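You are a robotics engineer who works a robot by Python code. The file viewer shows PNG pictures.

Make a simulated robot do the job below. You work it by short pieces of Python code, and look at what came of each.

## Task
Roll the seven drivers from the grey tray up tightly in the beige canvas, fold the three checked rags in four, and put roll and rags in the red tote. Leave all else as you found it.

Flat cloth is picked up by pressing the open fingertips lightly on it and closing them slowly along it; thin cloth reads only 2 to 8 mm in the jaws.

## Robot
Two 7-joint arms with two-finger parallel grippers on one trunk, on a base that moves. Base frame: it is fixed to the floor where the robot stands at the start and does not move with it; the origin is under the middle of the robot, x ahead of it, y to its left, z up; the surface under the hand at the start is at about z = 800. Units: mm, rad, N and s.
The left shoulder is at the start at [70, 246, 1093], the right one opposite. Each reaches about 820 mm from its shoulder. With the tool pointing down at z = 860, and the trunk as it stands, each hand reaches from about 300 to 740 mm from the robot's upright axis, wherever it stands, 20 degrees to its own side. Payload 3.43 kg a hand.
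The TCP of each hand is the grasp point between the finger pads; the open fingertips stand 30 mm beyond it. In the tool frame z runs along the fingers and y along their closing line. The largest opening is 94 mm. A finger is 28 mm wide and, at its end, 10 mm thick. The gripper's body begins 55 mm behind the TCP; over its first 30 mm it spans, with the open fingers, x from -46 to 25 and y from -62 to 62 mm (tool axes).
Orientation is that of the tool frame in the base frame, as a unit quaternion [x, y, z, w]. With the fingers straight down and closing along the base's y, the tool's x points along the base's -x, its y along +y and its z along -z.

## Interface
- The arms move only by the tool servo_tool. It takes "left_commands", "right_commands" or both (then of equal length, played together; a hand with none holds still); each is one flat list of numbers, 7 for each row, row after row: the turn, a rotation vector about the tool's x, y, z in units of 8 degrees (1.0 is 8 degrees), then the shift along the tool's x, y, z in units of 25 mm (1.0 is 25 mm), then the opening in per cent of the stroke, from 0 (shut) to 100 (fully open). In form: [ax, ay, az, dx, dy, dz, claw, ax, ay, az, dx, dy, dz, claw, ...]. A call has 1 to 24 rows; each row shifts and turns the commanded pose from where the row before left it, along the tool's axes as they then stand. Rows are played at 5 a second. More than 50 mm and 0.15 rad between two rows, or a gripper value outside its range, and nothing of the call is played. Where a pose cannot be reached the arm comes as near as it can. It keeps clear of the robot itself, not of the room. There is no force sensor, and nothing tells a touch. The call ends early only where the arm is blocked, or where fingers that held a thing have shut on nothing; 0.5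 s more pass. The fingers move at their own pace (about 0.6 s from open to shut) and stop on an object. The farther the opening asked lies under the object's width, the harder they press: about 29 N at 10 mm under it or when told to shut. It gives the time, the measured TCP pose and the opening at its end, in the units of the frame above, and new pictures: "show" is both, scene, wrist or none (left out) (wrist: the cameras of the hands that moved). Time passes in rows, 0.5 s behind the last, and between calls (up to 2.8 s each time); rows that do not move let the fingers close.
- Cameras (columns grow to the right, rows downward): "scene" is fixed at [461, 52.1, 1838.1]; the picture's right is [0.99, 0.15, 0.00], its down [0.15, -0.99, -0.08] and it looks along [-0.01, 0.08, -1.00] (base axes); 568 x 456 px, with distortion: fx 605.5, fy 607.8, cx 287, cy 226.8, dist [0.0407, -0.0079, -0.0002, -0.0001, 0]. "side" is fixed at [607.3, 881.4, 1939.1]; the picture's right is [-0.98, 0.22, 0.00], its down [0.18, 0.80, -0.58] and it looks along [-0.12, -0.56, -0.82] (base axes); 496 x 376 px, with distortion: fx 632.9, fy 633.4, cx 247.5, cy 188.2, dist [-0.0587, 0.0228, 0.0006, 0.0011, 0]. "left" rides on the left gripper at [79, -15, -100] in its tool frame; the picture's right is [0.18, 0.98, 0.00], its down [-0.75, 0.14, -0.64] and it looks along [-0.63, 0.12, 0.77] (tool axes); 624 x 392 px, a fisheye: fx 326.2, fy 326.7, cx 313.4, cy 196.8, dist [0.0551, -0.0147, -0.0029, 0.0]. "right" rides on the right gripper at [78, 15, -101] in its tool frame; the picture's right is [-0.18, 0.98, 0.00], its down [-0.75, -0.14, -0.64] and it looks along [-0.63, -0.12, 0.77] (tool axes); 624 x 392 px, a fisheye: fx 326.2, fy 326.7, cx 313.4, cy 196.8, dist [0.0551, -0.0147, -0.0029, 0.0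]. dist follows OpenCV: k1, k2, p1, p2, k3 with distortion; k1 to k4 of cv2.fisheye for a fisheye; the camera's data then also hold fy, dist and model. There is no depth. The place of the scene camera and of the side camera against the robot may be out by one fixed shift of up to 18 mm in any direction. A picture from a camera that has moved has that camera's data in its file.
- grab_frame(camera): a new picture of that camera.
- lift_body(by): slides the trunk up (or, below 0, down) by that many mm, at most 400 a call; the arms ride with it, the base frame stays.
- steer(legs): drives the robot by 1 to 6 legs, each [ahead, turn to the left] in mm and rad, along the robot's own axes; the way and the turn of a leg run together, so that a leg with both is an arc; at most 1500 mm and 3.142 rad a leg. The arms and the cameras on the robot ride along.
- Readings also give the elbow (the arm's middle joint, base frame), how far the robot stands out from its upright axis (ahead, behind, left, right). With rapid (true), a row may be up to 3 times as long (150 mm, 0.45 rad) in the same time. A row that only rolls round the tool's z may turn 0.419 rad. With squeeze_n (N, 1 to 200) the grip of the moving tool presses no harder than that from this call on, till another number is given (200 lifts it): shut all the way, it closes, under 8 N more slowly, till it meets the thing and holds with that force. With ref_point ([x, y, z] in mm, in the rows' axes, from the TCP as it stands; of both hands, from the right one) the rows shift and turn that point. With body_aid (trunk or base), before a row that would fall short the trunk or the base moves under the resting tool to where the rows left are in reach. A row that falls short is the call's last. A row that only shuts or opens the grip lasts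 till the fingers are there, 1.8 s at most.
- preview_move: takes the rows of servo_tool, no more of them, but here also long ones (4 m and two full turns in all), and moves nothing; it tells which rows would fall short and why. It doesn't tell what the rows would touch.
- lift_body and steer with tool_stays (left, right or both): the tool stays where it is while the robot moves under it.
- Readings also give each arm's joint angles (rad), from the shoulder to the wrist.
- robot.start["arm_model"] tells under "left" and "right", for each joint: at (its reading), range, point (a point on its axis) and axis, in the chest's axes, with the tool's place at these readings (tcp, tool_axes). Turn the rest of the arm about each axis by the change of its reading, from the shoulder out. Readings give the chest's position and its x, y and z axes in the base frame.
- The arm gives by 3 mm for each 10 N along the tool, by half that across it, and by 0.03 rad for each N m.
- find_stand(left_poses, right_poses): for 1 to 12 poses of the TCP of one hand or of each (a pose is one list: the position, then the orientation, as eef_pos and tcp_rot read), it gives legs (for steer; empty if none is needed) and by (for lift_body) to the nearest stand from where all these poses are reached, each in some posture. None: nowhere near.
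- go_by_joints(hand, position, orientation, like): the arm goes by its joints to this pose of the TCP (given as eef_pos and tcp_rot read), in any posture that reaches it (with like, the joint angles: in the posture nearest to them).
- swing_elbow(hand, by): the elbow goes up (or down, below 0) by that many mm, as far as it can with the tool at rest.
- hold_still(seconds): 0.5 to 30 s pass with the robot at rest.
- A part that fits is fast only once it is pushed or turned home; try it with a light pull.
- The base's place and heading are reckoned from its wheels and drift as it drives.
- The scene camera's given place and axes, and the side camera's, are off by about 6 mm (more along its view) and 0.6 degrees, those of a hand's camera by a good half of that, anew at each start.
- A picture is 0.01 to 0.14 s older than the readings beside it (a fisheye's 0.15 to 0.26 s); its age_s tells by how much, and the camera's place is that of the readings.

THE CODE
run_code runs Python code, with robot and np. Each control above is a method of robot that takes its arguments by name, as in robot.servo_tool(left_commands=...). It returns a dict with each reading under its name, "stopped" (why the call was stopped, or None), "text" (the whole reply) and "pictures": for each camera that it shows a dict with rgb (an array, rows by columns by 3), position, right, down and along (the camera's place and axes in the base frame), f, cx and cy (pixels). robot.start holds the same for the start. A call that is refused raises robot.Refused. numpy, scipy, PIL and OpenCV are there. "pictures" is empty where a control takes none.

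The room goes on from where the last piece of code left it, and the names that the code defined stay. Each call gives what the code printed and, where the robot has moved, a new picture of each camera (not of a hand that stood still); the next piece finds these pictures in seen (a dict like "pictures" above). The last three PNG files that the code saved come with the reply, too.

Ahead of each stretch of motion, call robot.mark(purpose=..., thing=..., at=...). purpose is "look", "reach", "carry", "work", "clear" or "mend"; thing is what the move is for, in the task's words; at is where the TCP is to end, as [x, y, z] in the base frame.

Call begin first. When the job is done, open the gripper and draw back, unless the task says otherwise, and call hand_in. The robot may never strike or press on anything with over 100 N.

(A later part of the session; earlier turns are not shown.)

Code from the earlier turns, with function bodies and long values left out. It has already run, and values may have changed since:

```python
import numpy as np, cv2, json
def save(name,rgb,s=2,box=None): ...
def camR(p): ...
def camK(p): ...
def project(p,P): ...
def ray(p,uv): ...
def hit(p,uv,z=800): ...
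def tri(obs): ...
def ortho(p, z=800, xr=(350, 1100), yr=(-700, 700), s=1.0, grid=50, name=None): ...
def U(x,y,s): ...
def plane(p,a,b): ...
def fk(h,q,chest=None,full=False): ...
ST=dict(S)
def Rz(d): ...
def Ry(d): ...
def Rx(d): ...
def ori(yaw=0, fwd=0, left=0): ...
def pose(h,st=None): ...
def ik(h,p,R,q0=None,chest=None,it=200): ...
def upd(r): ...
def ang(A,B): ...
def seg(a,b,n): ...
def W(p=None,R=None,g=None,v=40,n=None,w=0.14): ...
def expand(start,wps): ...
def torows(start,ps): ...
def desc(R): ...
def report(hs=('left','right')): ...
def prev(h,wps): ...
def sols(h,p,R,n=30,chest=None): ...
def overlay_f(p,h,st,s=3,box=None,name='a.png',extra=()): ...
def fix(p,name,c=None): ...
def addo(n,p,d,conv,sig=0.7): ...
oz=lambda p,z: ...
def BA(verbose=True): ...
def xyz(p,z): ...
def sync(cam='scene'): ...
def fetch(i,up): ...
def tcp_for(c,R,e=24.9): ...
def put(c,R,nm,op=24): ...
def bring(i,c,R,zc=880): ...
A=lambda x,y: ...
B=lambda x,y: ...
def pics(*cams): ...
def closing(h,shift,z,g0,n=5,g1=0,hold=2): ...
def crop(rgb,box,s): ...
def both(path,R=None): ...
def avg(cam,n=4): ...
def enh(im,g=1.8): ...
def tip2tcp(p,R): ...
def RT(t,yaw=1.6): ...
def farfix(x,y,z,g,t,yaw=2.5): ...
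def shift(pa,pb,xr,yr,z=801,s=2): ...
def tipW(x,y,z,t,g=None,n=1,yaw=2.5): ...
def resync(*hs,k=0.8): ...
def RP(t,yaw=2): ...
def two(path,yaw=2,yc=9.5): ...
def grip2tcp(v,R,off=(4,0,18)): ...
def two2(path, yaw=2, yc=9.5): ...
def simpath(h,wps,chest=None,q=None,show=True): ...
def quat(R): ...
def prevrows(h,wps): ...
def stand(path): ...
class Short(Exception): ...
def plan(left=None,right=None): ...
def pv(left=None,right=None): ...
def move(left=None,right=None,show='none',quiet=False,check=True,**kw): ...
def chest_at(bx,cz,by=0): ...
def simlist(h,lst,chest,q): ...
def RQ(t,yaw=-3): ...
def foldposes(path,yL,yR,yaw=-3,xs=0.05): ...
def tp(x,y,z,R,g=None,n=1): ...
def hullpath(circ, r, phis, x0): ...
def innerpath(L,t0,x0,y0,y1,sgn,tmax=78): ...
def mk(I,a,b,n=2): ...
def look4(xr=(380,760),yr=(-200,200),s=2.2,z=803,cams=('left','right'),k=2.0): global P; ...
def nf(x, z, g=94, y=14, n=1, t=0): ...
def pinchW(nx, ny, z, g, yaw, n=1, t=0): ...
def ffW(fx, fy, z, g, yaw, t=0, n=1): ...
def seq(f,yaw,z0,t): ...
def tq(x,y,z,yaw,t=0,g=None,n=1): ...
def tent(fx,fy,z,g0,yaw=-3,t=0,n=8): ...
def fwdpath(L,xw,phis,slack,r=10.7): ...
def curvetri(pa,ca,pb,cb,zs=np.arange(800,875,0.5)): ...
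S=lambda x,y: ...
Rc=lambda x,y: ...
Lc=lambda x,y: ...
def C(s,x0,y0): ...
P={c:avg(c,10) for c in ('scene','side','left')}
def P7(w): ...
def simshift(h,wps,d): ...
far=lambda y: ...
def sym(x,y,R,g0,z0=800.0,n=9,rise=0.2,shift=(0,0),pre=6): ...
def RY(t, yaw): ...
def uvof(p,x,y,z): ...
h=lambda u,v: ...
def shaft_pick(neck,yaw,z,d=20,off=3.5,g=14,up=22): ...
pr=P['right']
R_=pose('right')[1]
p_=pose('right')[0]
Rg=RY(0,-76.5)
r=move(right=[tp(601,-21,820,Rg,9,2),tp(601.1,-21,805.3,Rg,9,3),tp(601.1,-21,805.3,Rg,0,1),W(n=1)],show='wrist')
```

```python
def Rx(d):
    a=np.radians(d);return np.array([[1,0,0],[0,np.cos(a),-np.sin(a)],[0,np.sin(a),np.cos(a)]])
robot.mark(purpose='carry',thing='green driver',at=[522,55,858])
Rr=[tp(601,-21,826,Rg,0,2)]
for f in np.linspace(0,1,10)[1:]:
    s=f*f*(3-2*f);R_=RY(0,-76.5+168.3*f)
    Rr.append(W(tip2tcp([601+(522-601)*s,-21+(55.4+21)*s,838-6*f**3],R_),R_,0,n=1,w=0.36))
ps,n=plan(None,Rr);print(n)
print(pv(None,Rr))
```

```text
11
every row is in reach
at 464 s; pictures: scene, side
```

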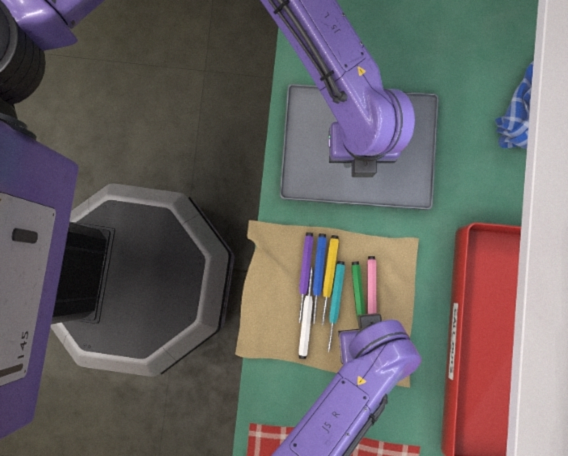

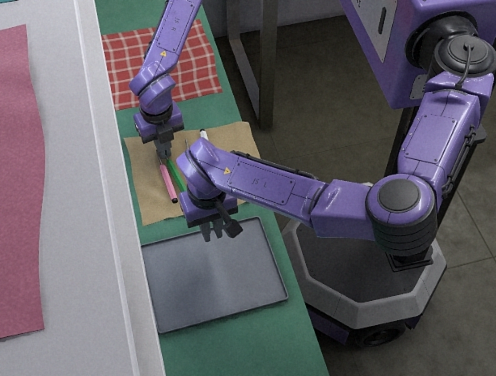

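```python
try:
    r=move(right=Rr)
except robot.Refused as e:
    print('refused',e)
    for w_ in Rr: w_['w']=0.145
    r=move(right=Rr)
look4(xr=(440,660),yr=(-100,170),s=3.3,z=836,cams=('right',))
```

```text
refused row 3 steps farther than a row can; nothing moved
rows 29 t 470.7
right pos [522.1  55.5 861.2] err [ 0.1  0.1 -0.8] angerr 0.006 gap 2.9 q [1.613, -0.012, 1.03, 1.314, 1.419, 1.255, -0.682] elbow [406.0, -216.0, 1209.0]
at 471 s; pictures: scene, right, side, a.png, r.png
```

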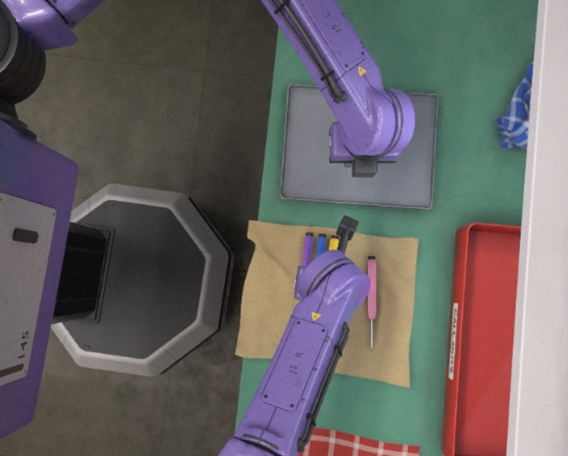

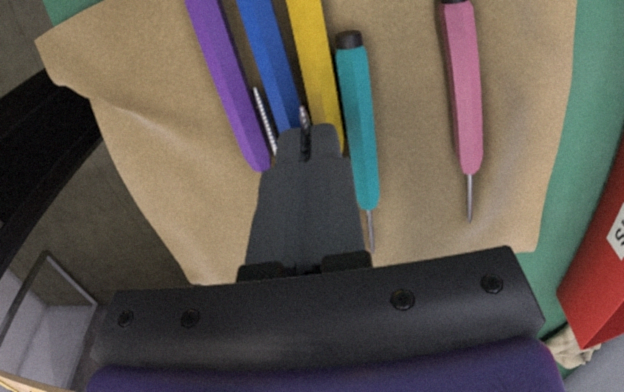

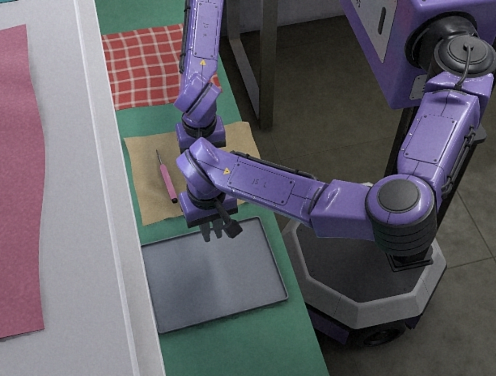

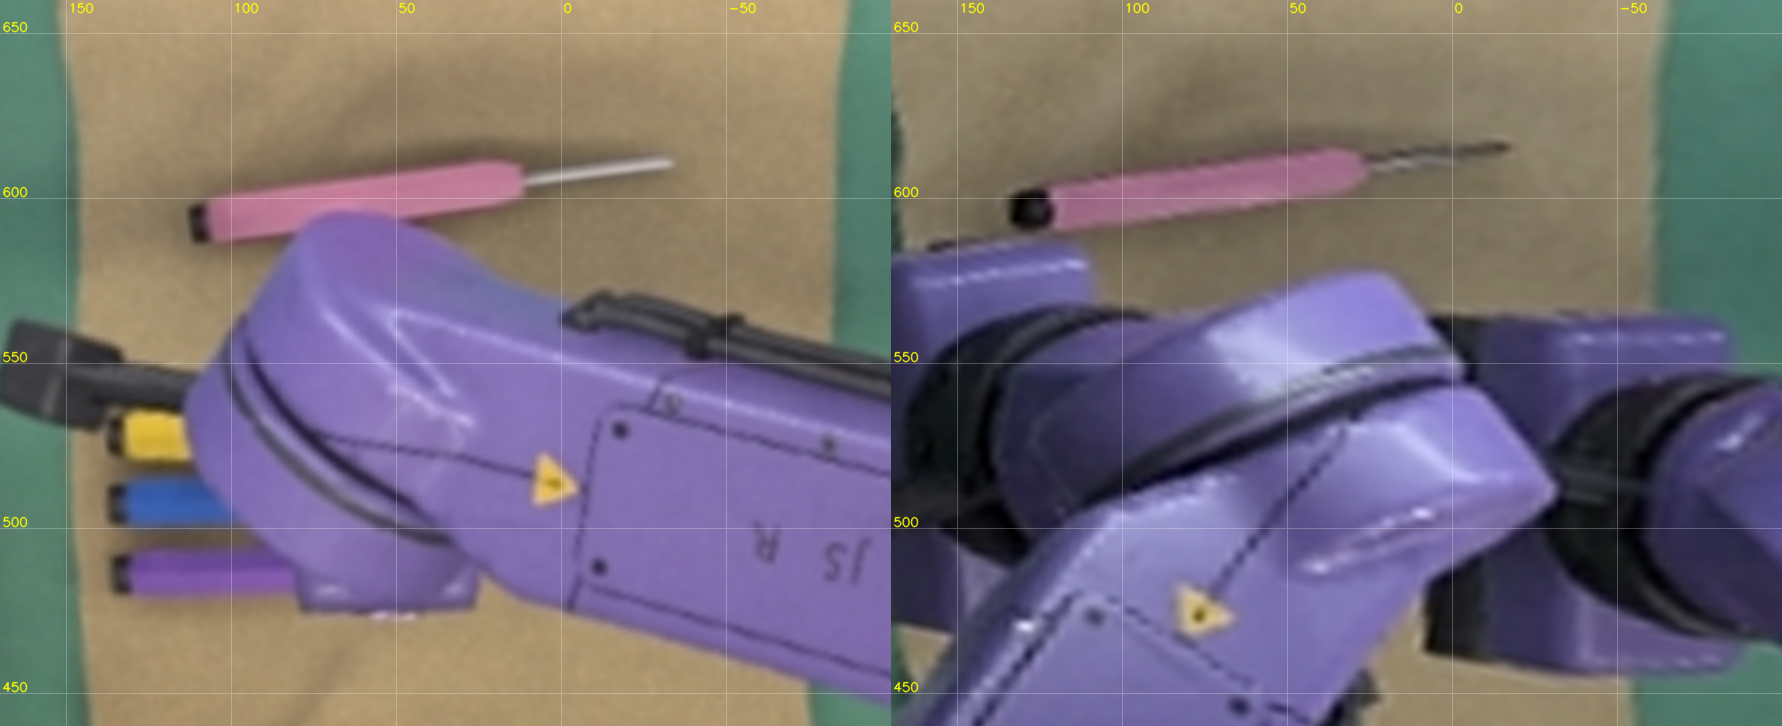

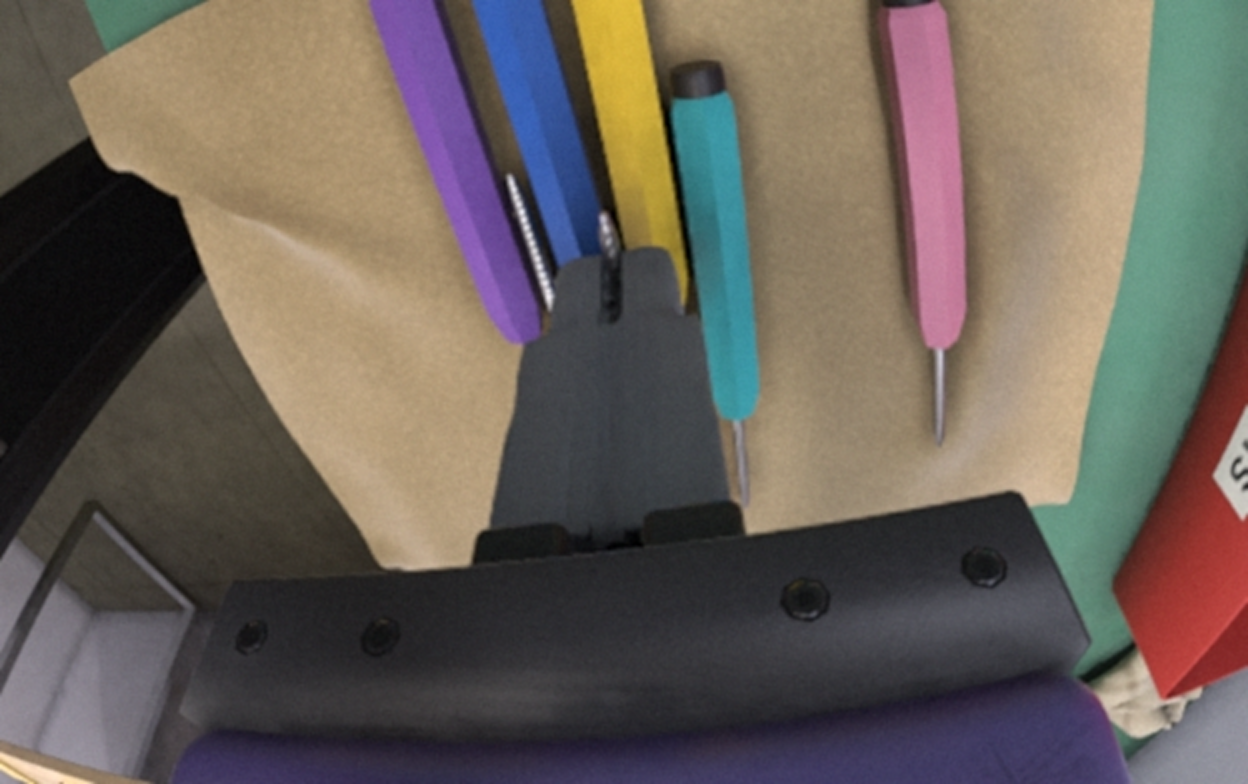

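```python
Rf=Rx(4.5)@RY(0,91.8)
r=move(right=[tp(521.8,55.4,823,Rf,0,2),tp(521.7,55.4,818.8,Rf,0,2),tp(521.7,55.4,818.8,Rf,13,2),tp(521.7,55.4,834,RY(0,91.8),14,2)])
robot.mark(purpose='reach',thing='teal driver',at=[550,-23,866])
r=move(right=[tp(535,15,842,RY(0,91),14,2),tp(550,-23,838,RY(0,90),14,2)])
look4(xr=(440,660),yr=(-100,170),s=3.3,z=809,cams=('right',))
```

```text
rows 8 t 473.1
right pos [521.3  55.2 863.3] err [-0.4 -0.2 -0.7] angerr 0.003 gap 13.4 q [1.616, -0.003, 1.035, 1.325, 1.417, 1.253, -0.681] elbow [406.0, -218.0, 1210.0]
rows 4 t 474.5
right pos [549.9 -22.5 867.4] err [-0.1  0.5 -0.6] angerr 0.006 gap 13.4 q [1.658, 0.201, 1.002, 1.428, 1.417, 1.222, -0.757] elbow [405.0, -278.0, 1222.0]
at 475 s; pictures: scene, right, side, a.png, r.png
```

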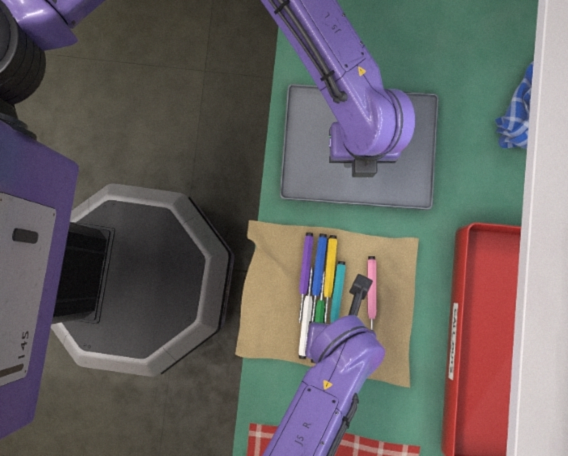

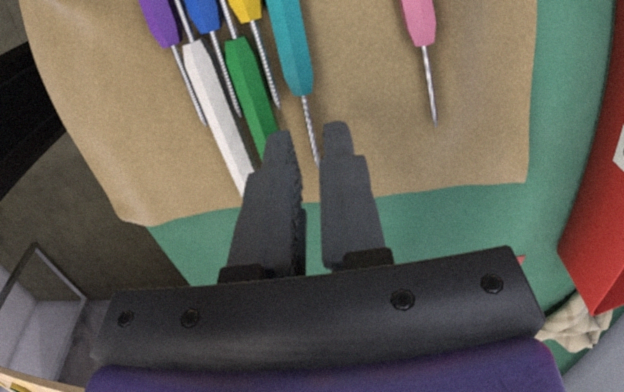

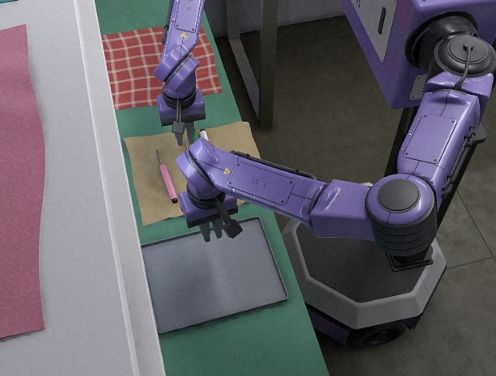

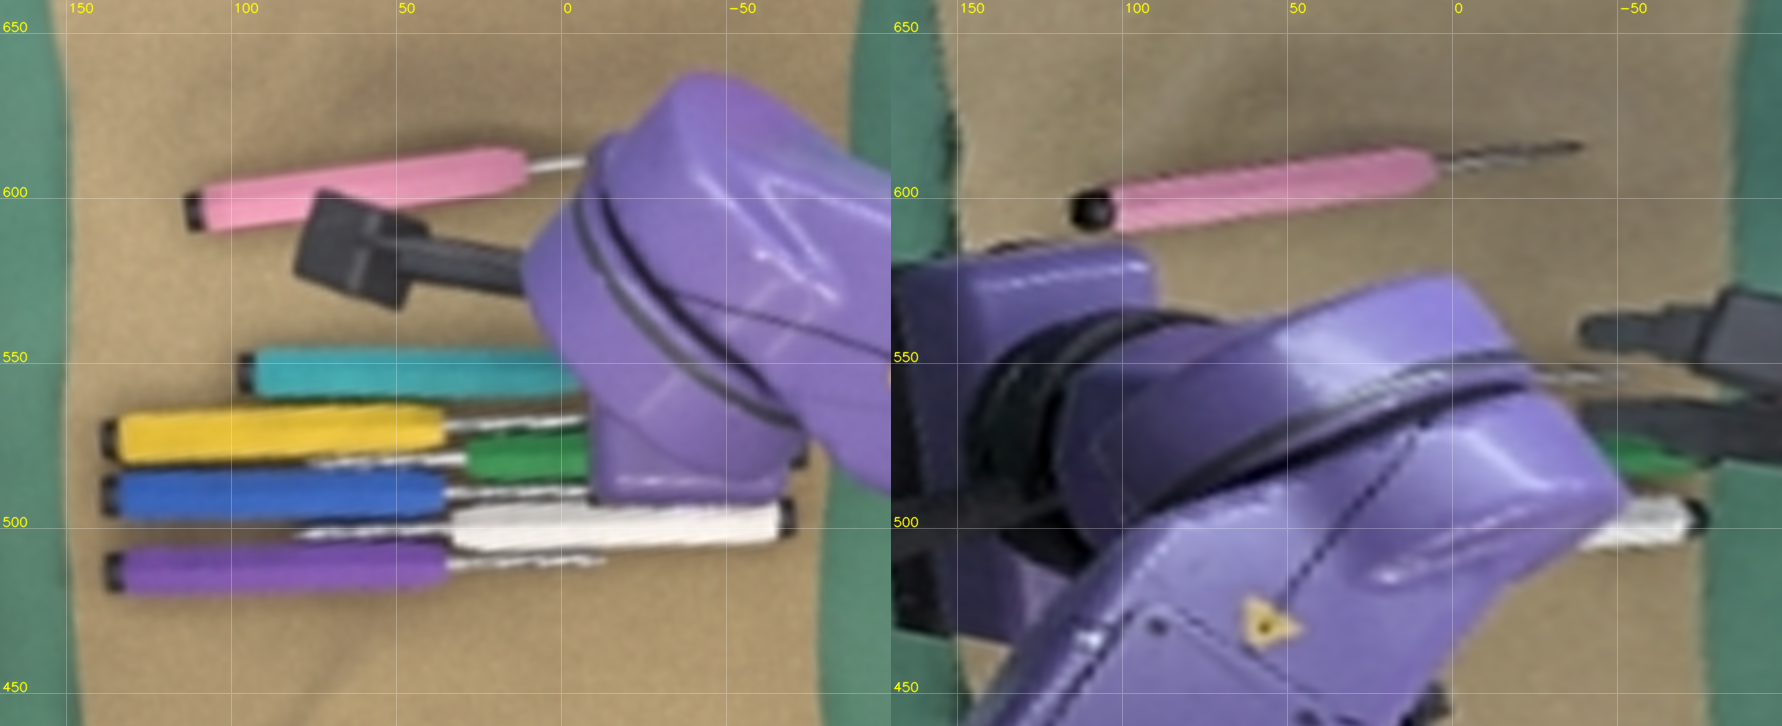

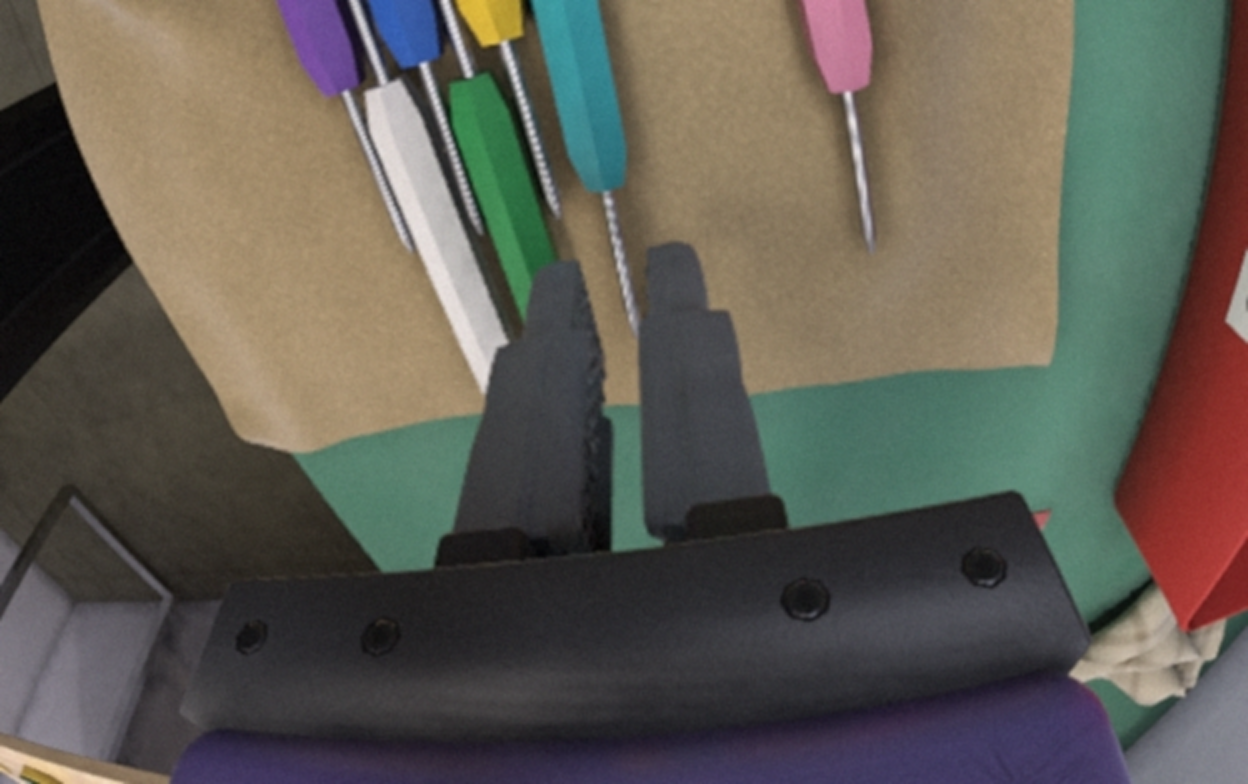

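```python
pr=P['right']
for k,uv in dict(tn=(607,191),tt=(636,330),yt=(557,216),yn=(504,43)).items(): print(k,np.round(hit(pr,h(*uv),809),1))
r=move(right=[pinchW(543,-28,820,13,-0.5,2),pinchW(543,-28,805.5,13,-0.5,3),pinchW(544,-28,805.3,7,-0.5,1),tq(546.3,-28,805.3,-0.5,0,0,1),W(n=1)],show='wrist')
save('r.png',r['pictures']['right']['rgb'],2)
```

```text
tn [547.3  -5.8 809. ]
tt [547. -49. 809.]
yt [533.3 -10.1 809. ]
yn [531.5  35.9 809. ]
rows 8 t 476.4
right pos [546.4 -28.  835.3] err [0.1 0.  0. ] angerr 0.004 gap 2.6 q [1.593, 0.192, 0.981, 1.396, 1.393, 1.173, -0.723] elbow [405.0, -276.0, 1203.0]
at 477 s; pictures: scene, right, side, r.png
```

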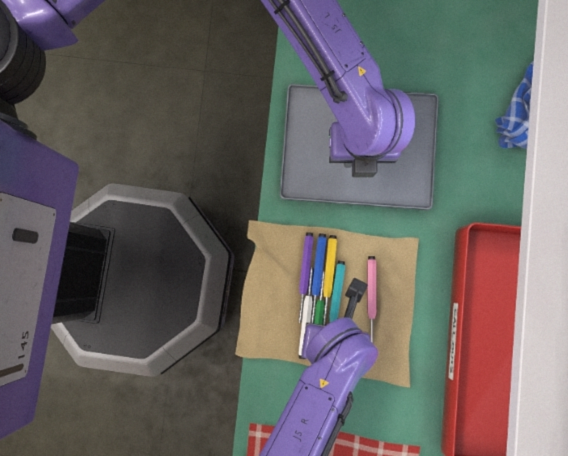

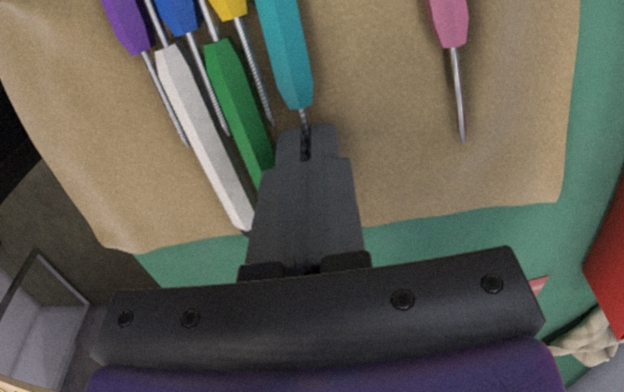

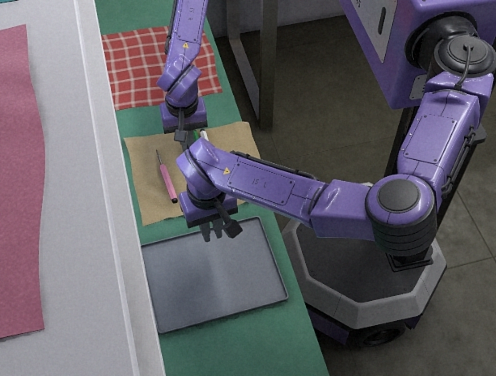

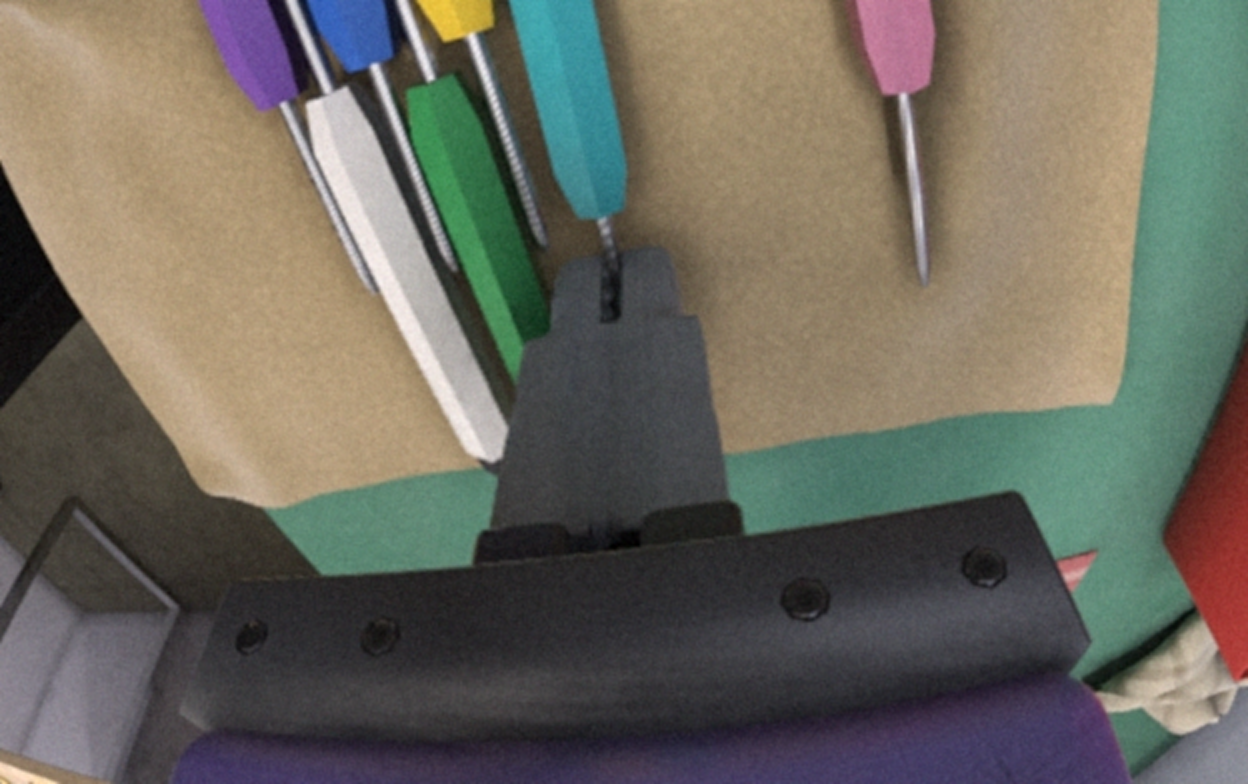

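```python
robot.mark(purpose='carry',thing='teal driver',at=[501,14,848])
Rt=RY(0,91.5)
r=move(right=[tq(547,-27,824,-0.5,0,0,2),tq(525,-5,833,0.5,0,0,2),tp(502,13,828,Rt,0,2),tp(501.2,14,818,Rt,0,2),tp(501.2,14,818,Rt,13,2),tp(501.2,14,834,Rt,16,2)])
robot.mark(purpose='reach',thing='pink driver',at=[599,84,862])
r=move(right=[tp(550,50,842,RY(0,94),22,2),tp(599,83,830,RY(0,97.5),26,3)],left=[tq(535,280,888,8,0,14,2),tq(530,300,890,10,0,14,3)])
look4(xr=(440,660),yr=(-100,170),s=3.3,z=812,cams=('right',))
```

```text
rows 12 t 479.7
right pos [501.3  14.2 863.2] err [ 0.1  0.2 -0.8] angerr 0.008 gap 16.0 q [1.674, 0.127, 0.997, 1.532, 1.389, 1.203, -0.593] elbow [407.0, -257.0, 1225.0]
rows 5 t 481.3
left pos [529.9 299.2 920.9] err [-0.1 -0.8  0.9] angerr 0.004 gap 12.8 q [1.55, 1.101, 1.314, 1.822, -1.189, -1.56, -0.206] elbow [271.0, 492.0, 1200.0]
right pos [598.5  82.7 859.3] err [-0.5 -0.3 -0.7] angerr 0.006 gap 25.0 q [1.477, -0.257, 1.03, 0.705, 1.522, 1.391, -1.178] elbow [387.0, -147.0, 1170.0]
at 481 s; pictures: scene, right, left, side, a.png, r.png
```

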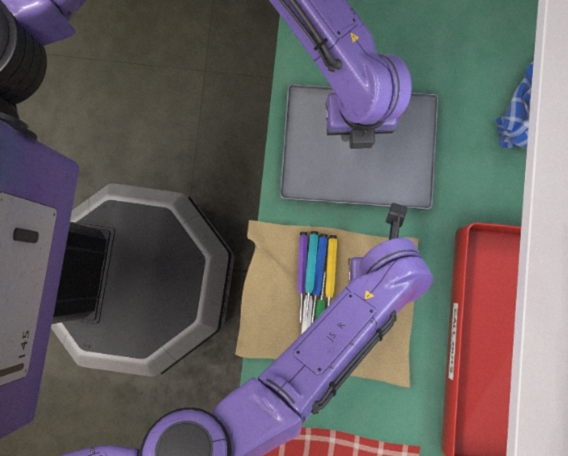

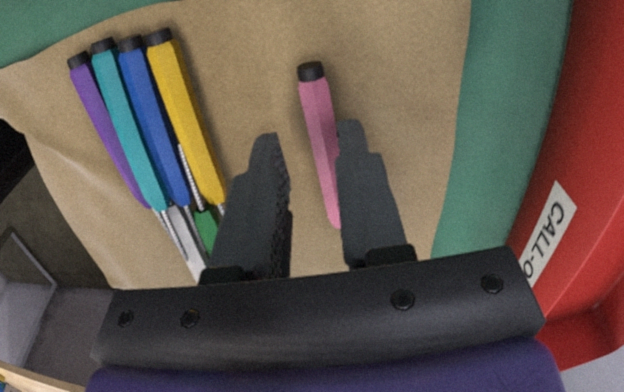

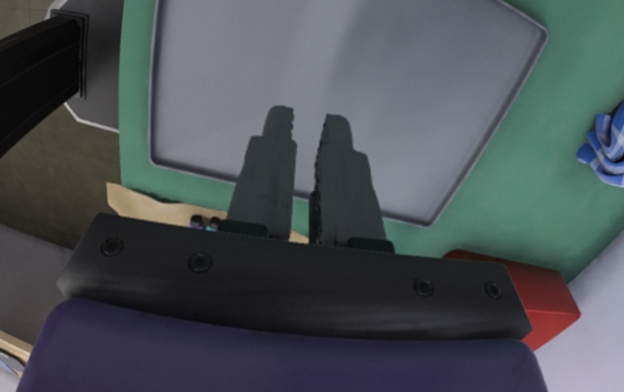

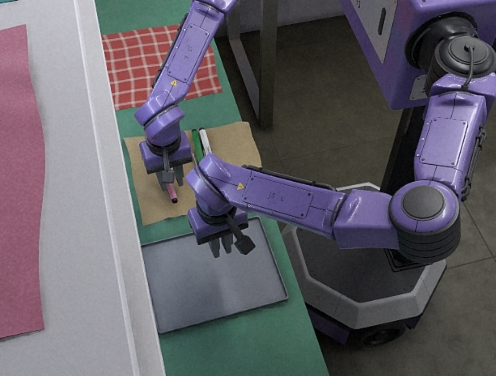

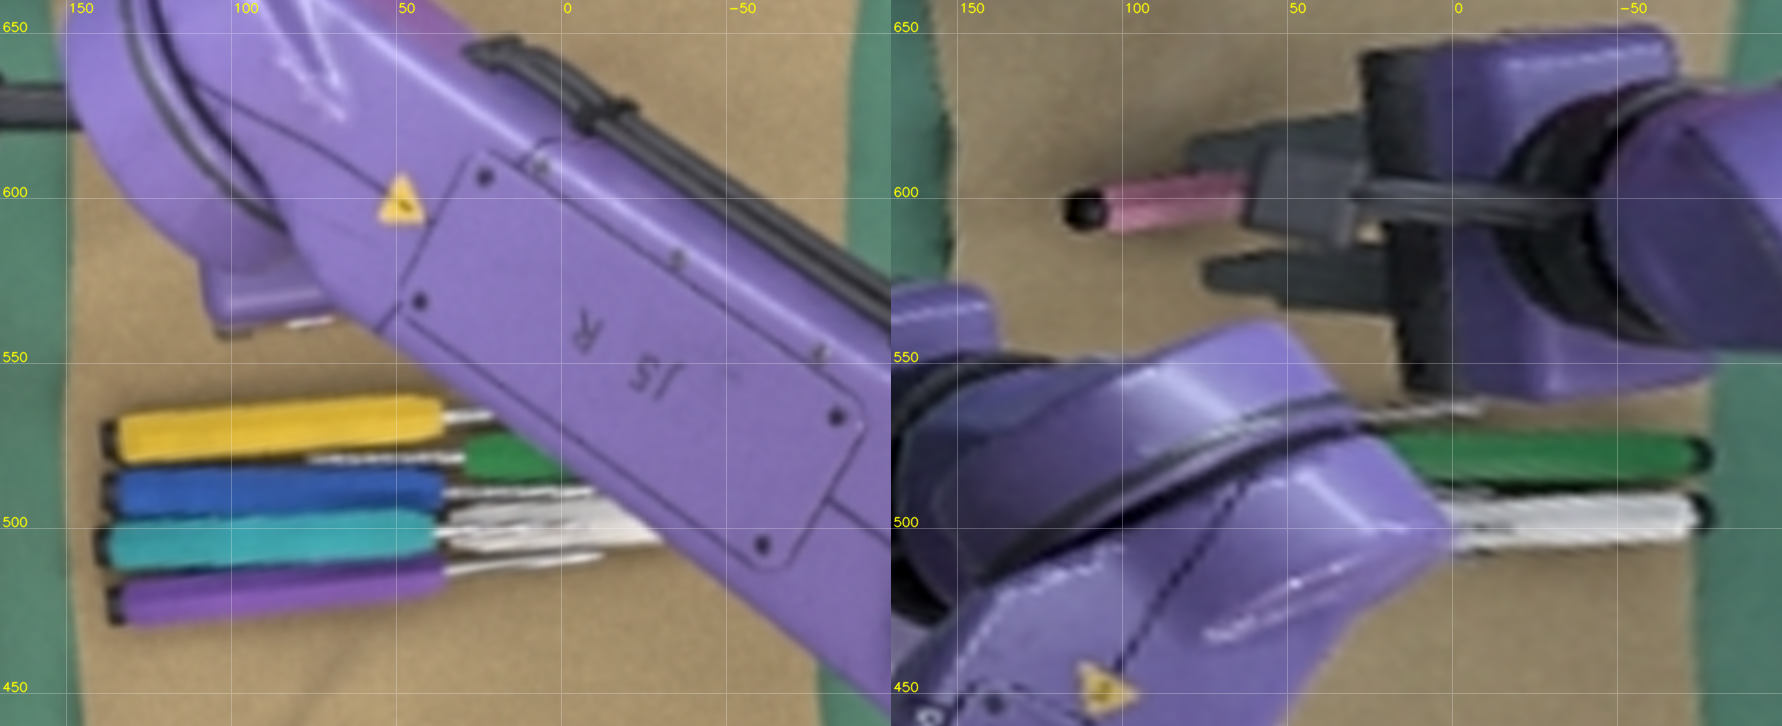

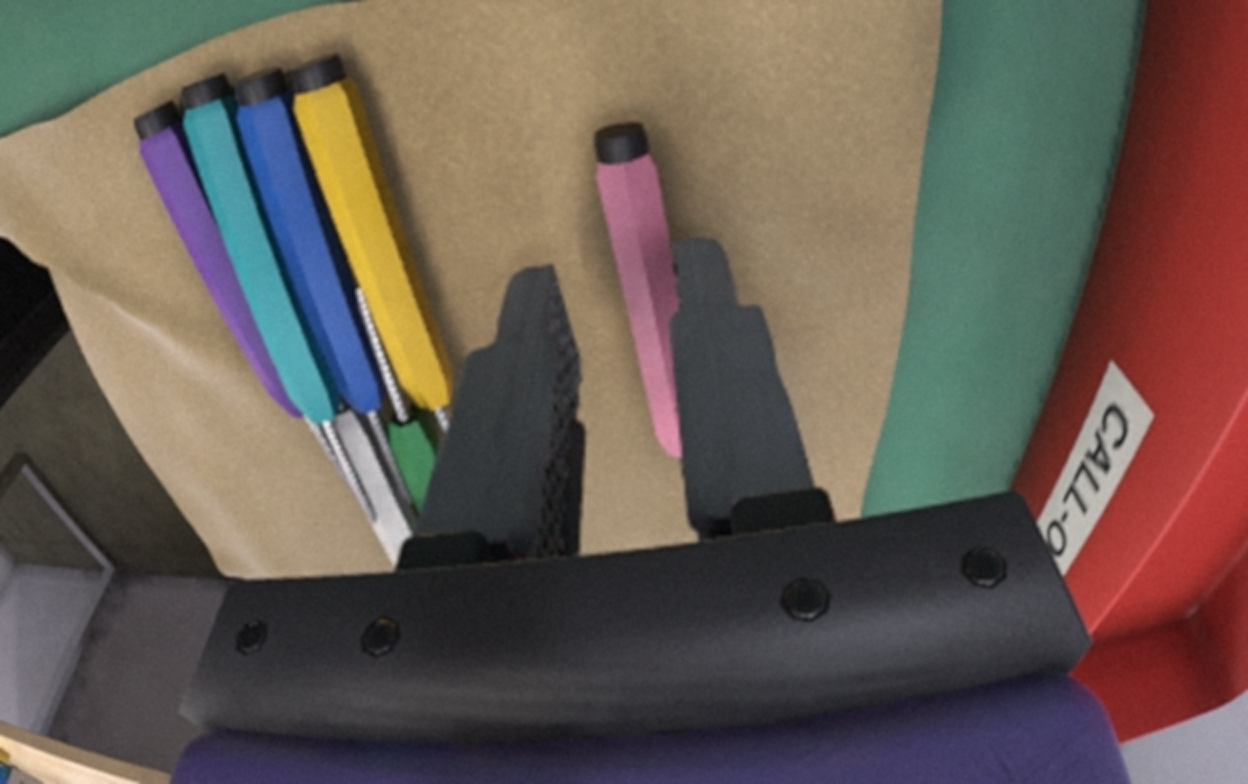

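```python
Rk=RY(0,97.5)
r=move(right=[tp(600.2,83,815,Rk,26,1),tp(600.2,83,805.6,Rk,26,2),tp(600.2,83,805.6,Rk,6,2),W(n=1)])
assert 12<ST['right_finger_gap']<18
robot.mark(purpose='carry',thing='pink driver',at=[513,-42,850])
Rr=[tp(600,82,828,Rk,6,2)]
for f in np.linspace(0,1,24)[1:]:
    s=f*f*(3-2*f);R_=RY(0,97.5-186.3*f)
    Rr.append(W(tip2tcp([600+(512.7-600)*s,82+(-42-82)*s,840-8*f**4],R_),R_,6,n=1,w=0.147))
r=move(right=Rr)
look4(xr=(440,660),yr=(-100,170),s=3.3,z=825,cams=('right',))
```

```text
rows 6 t 483.2
right pos [600.5  83.4 835. ] err [ 0.3  0.4 -0.6] angerr 0.007 gap 15.0 q [1.398, -0.305, 1.016, 0.583, 1.515, 1.375, -1.223] elbow [378.0, -134.0, 1150.0]
rows 25 t 489.4
right pos [512.7 -42.  862.2] err [0.  0.  0.2] angerr 0.004 gap 15.0 q [1.621, 0.332, 1.059, 1.625, 1.243, 1.267, 2.471] elbow [399.0, -315.0, 1211.0]
at 489 s; pictures: scene, right, side, a.png, r.png
```

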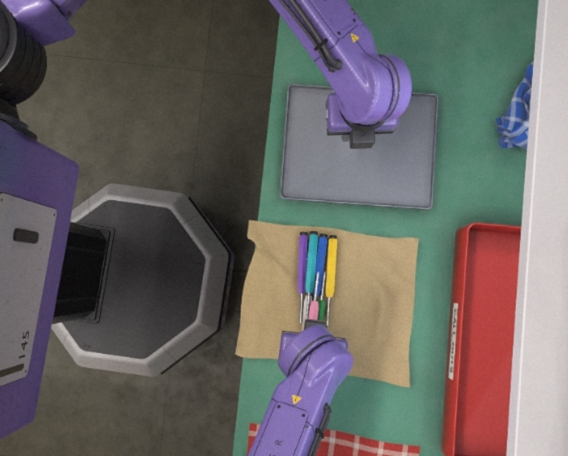

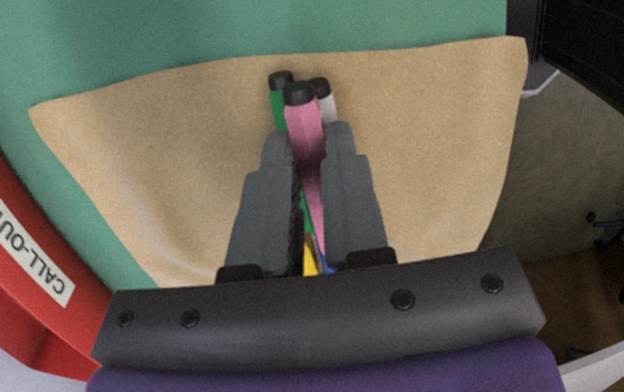

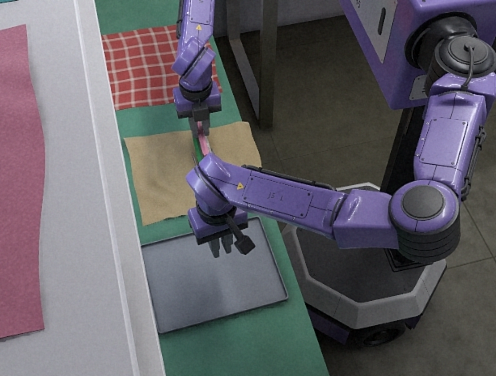

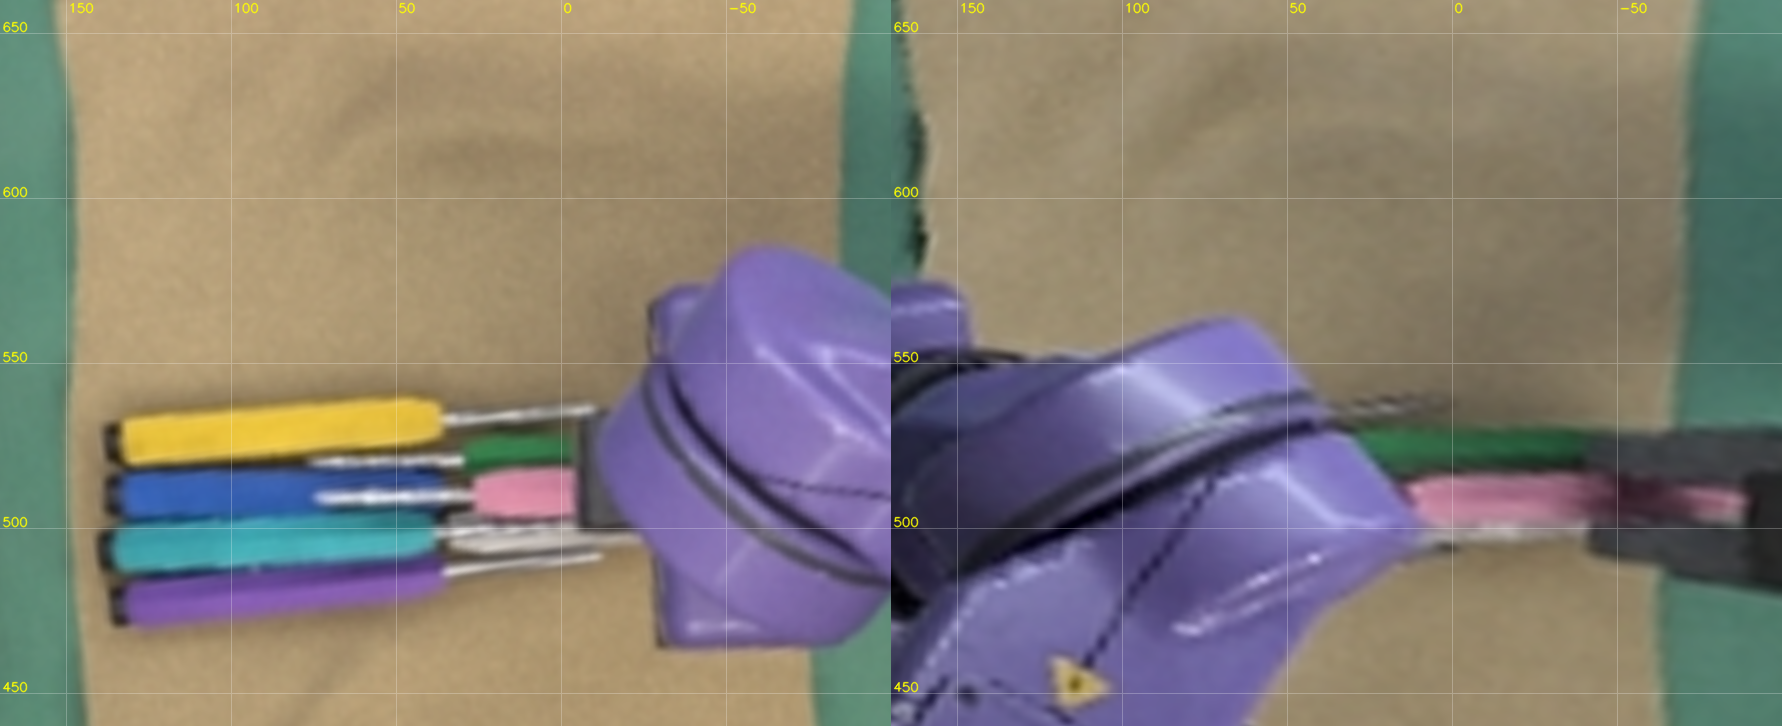

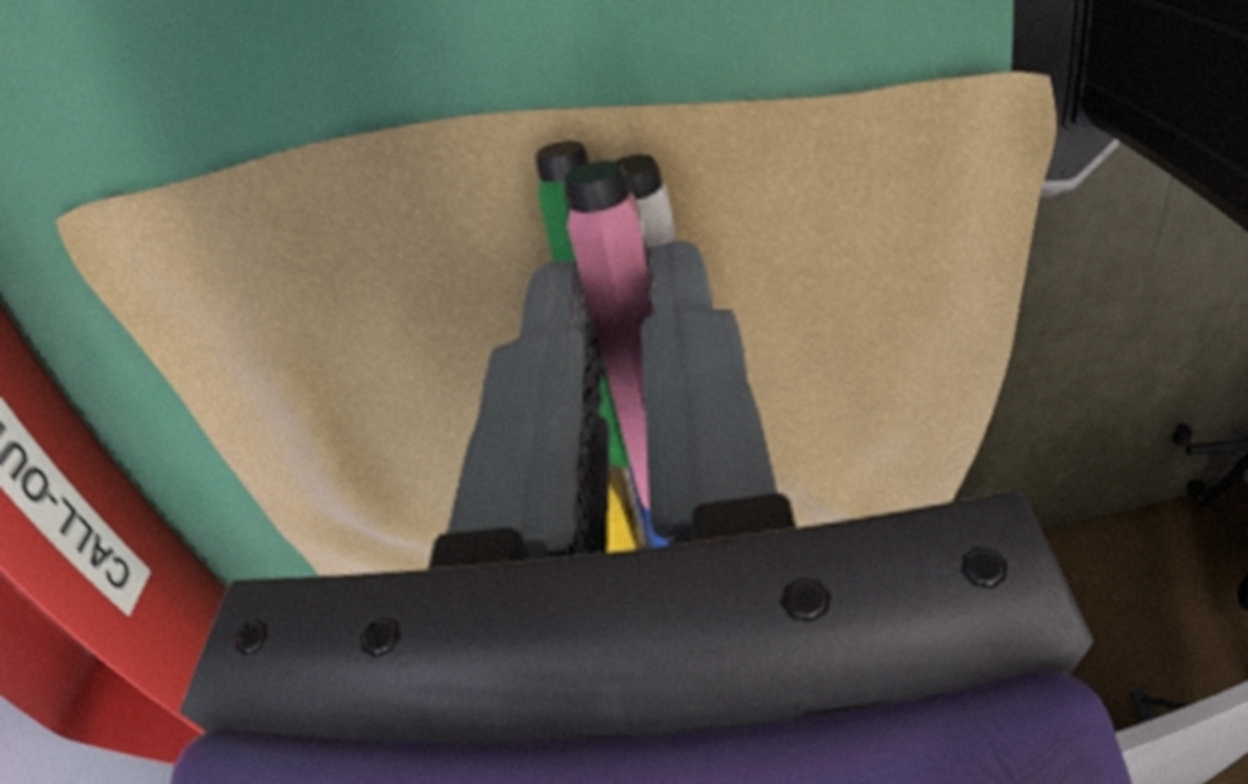

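```python
Rw=RY(0,-88.8)
r=move(right=[tp(513.8,-38,824,Rw,6,2),tp(513.8,-38,817.6,Rw,6,2),tp(513.8,-38,817.6,Rw,21,2),tp(513.8,-38,838,Rw,22,2)])
robot.mark(purpose='reach',thing='drivers',at=[503,104,860])
L=[tq(520,220,880,6,0,40,3),tq(505,130,855,3,0,70,3),tq(503,106,832,2,0,80,2)]
Rr=[tp(500,-70,860,RY(5,-88.8),22,3),tp(470,-110,875,RY(12,-88.8),22,3),tp(450,-125,878,RY(20,-88.8),22,2)]
print(pv(L,Rr))
r=move(left=L,right=Rr)
look4(xr=(440,660),yr=(-100,170),s=3.3,z=812,cams=('left','right'))
```

```text
rows 8 t 491.6
right pos [513.8 -38.  868. ] err [0. 0. 0.] angerr 0.004 gap 20.6 q [1.628, 0.325, 1.068, 1.621, 1.248, 1.281, 2.466] elbow [399.0, -313.0, 1213.0]
every row is in reach
rows 8 t 493.8
left pos [502.8 106.  863.1] err [-0.2  0.   1.1] angerr 0.005 gap 79.7 q [1.41, 0.614, 1.307, 1.772, -1.347, -1.485, 0.103] elbow [363.0, 391.0, 1164.0]
right pos [ 439.9 -125.3  906.4] err [ 0.2 -0.3  0.2] angerr 0.005 gap 20.6 q [1.805, 0.714, 0.913, 2.295, 0.606, 1.312, 2.941] elbow [349.0, -417.0, 1249.0]
at 494 s; pictures: scene, right, left, side, a.png, l.png, r.png
```

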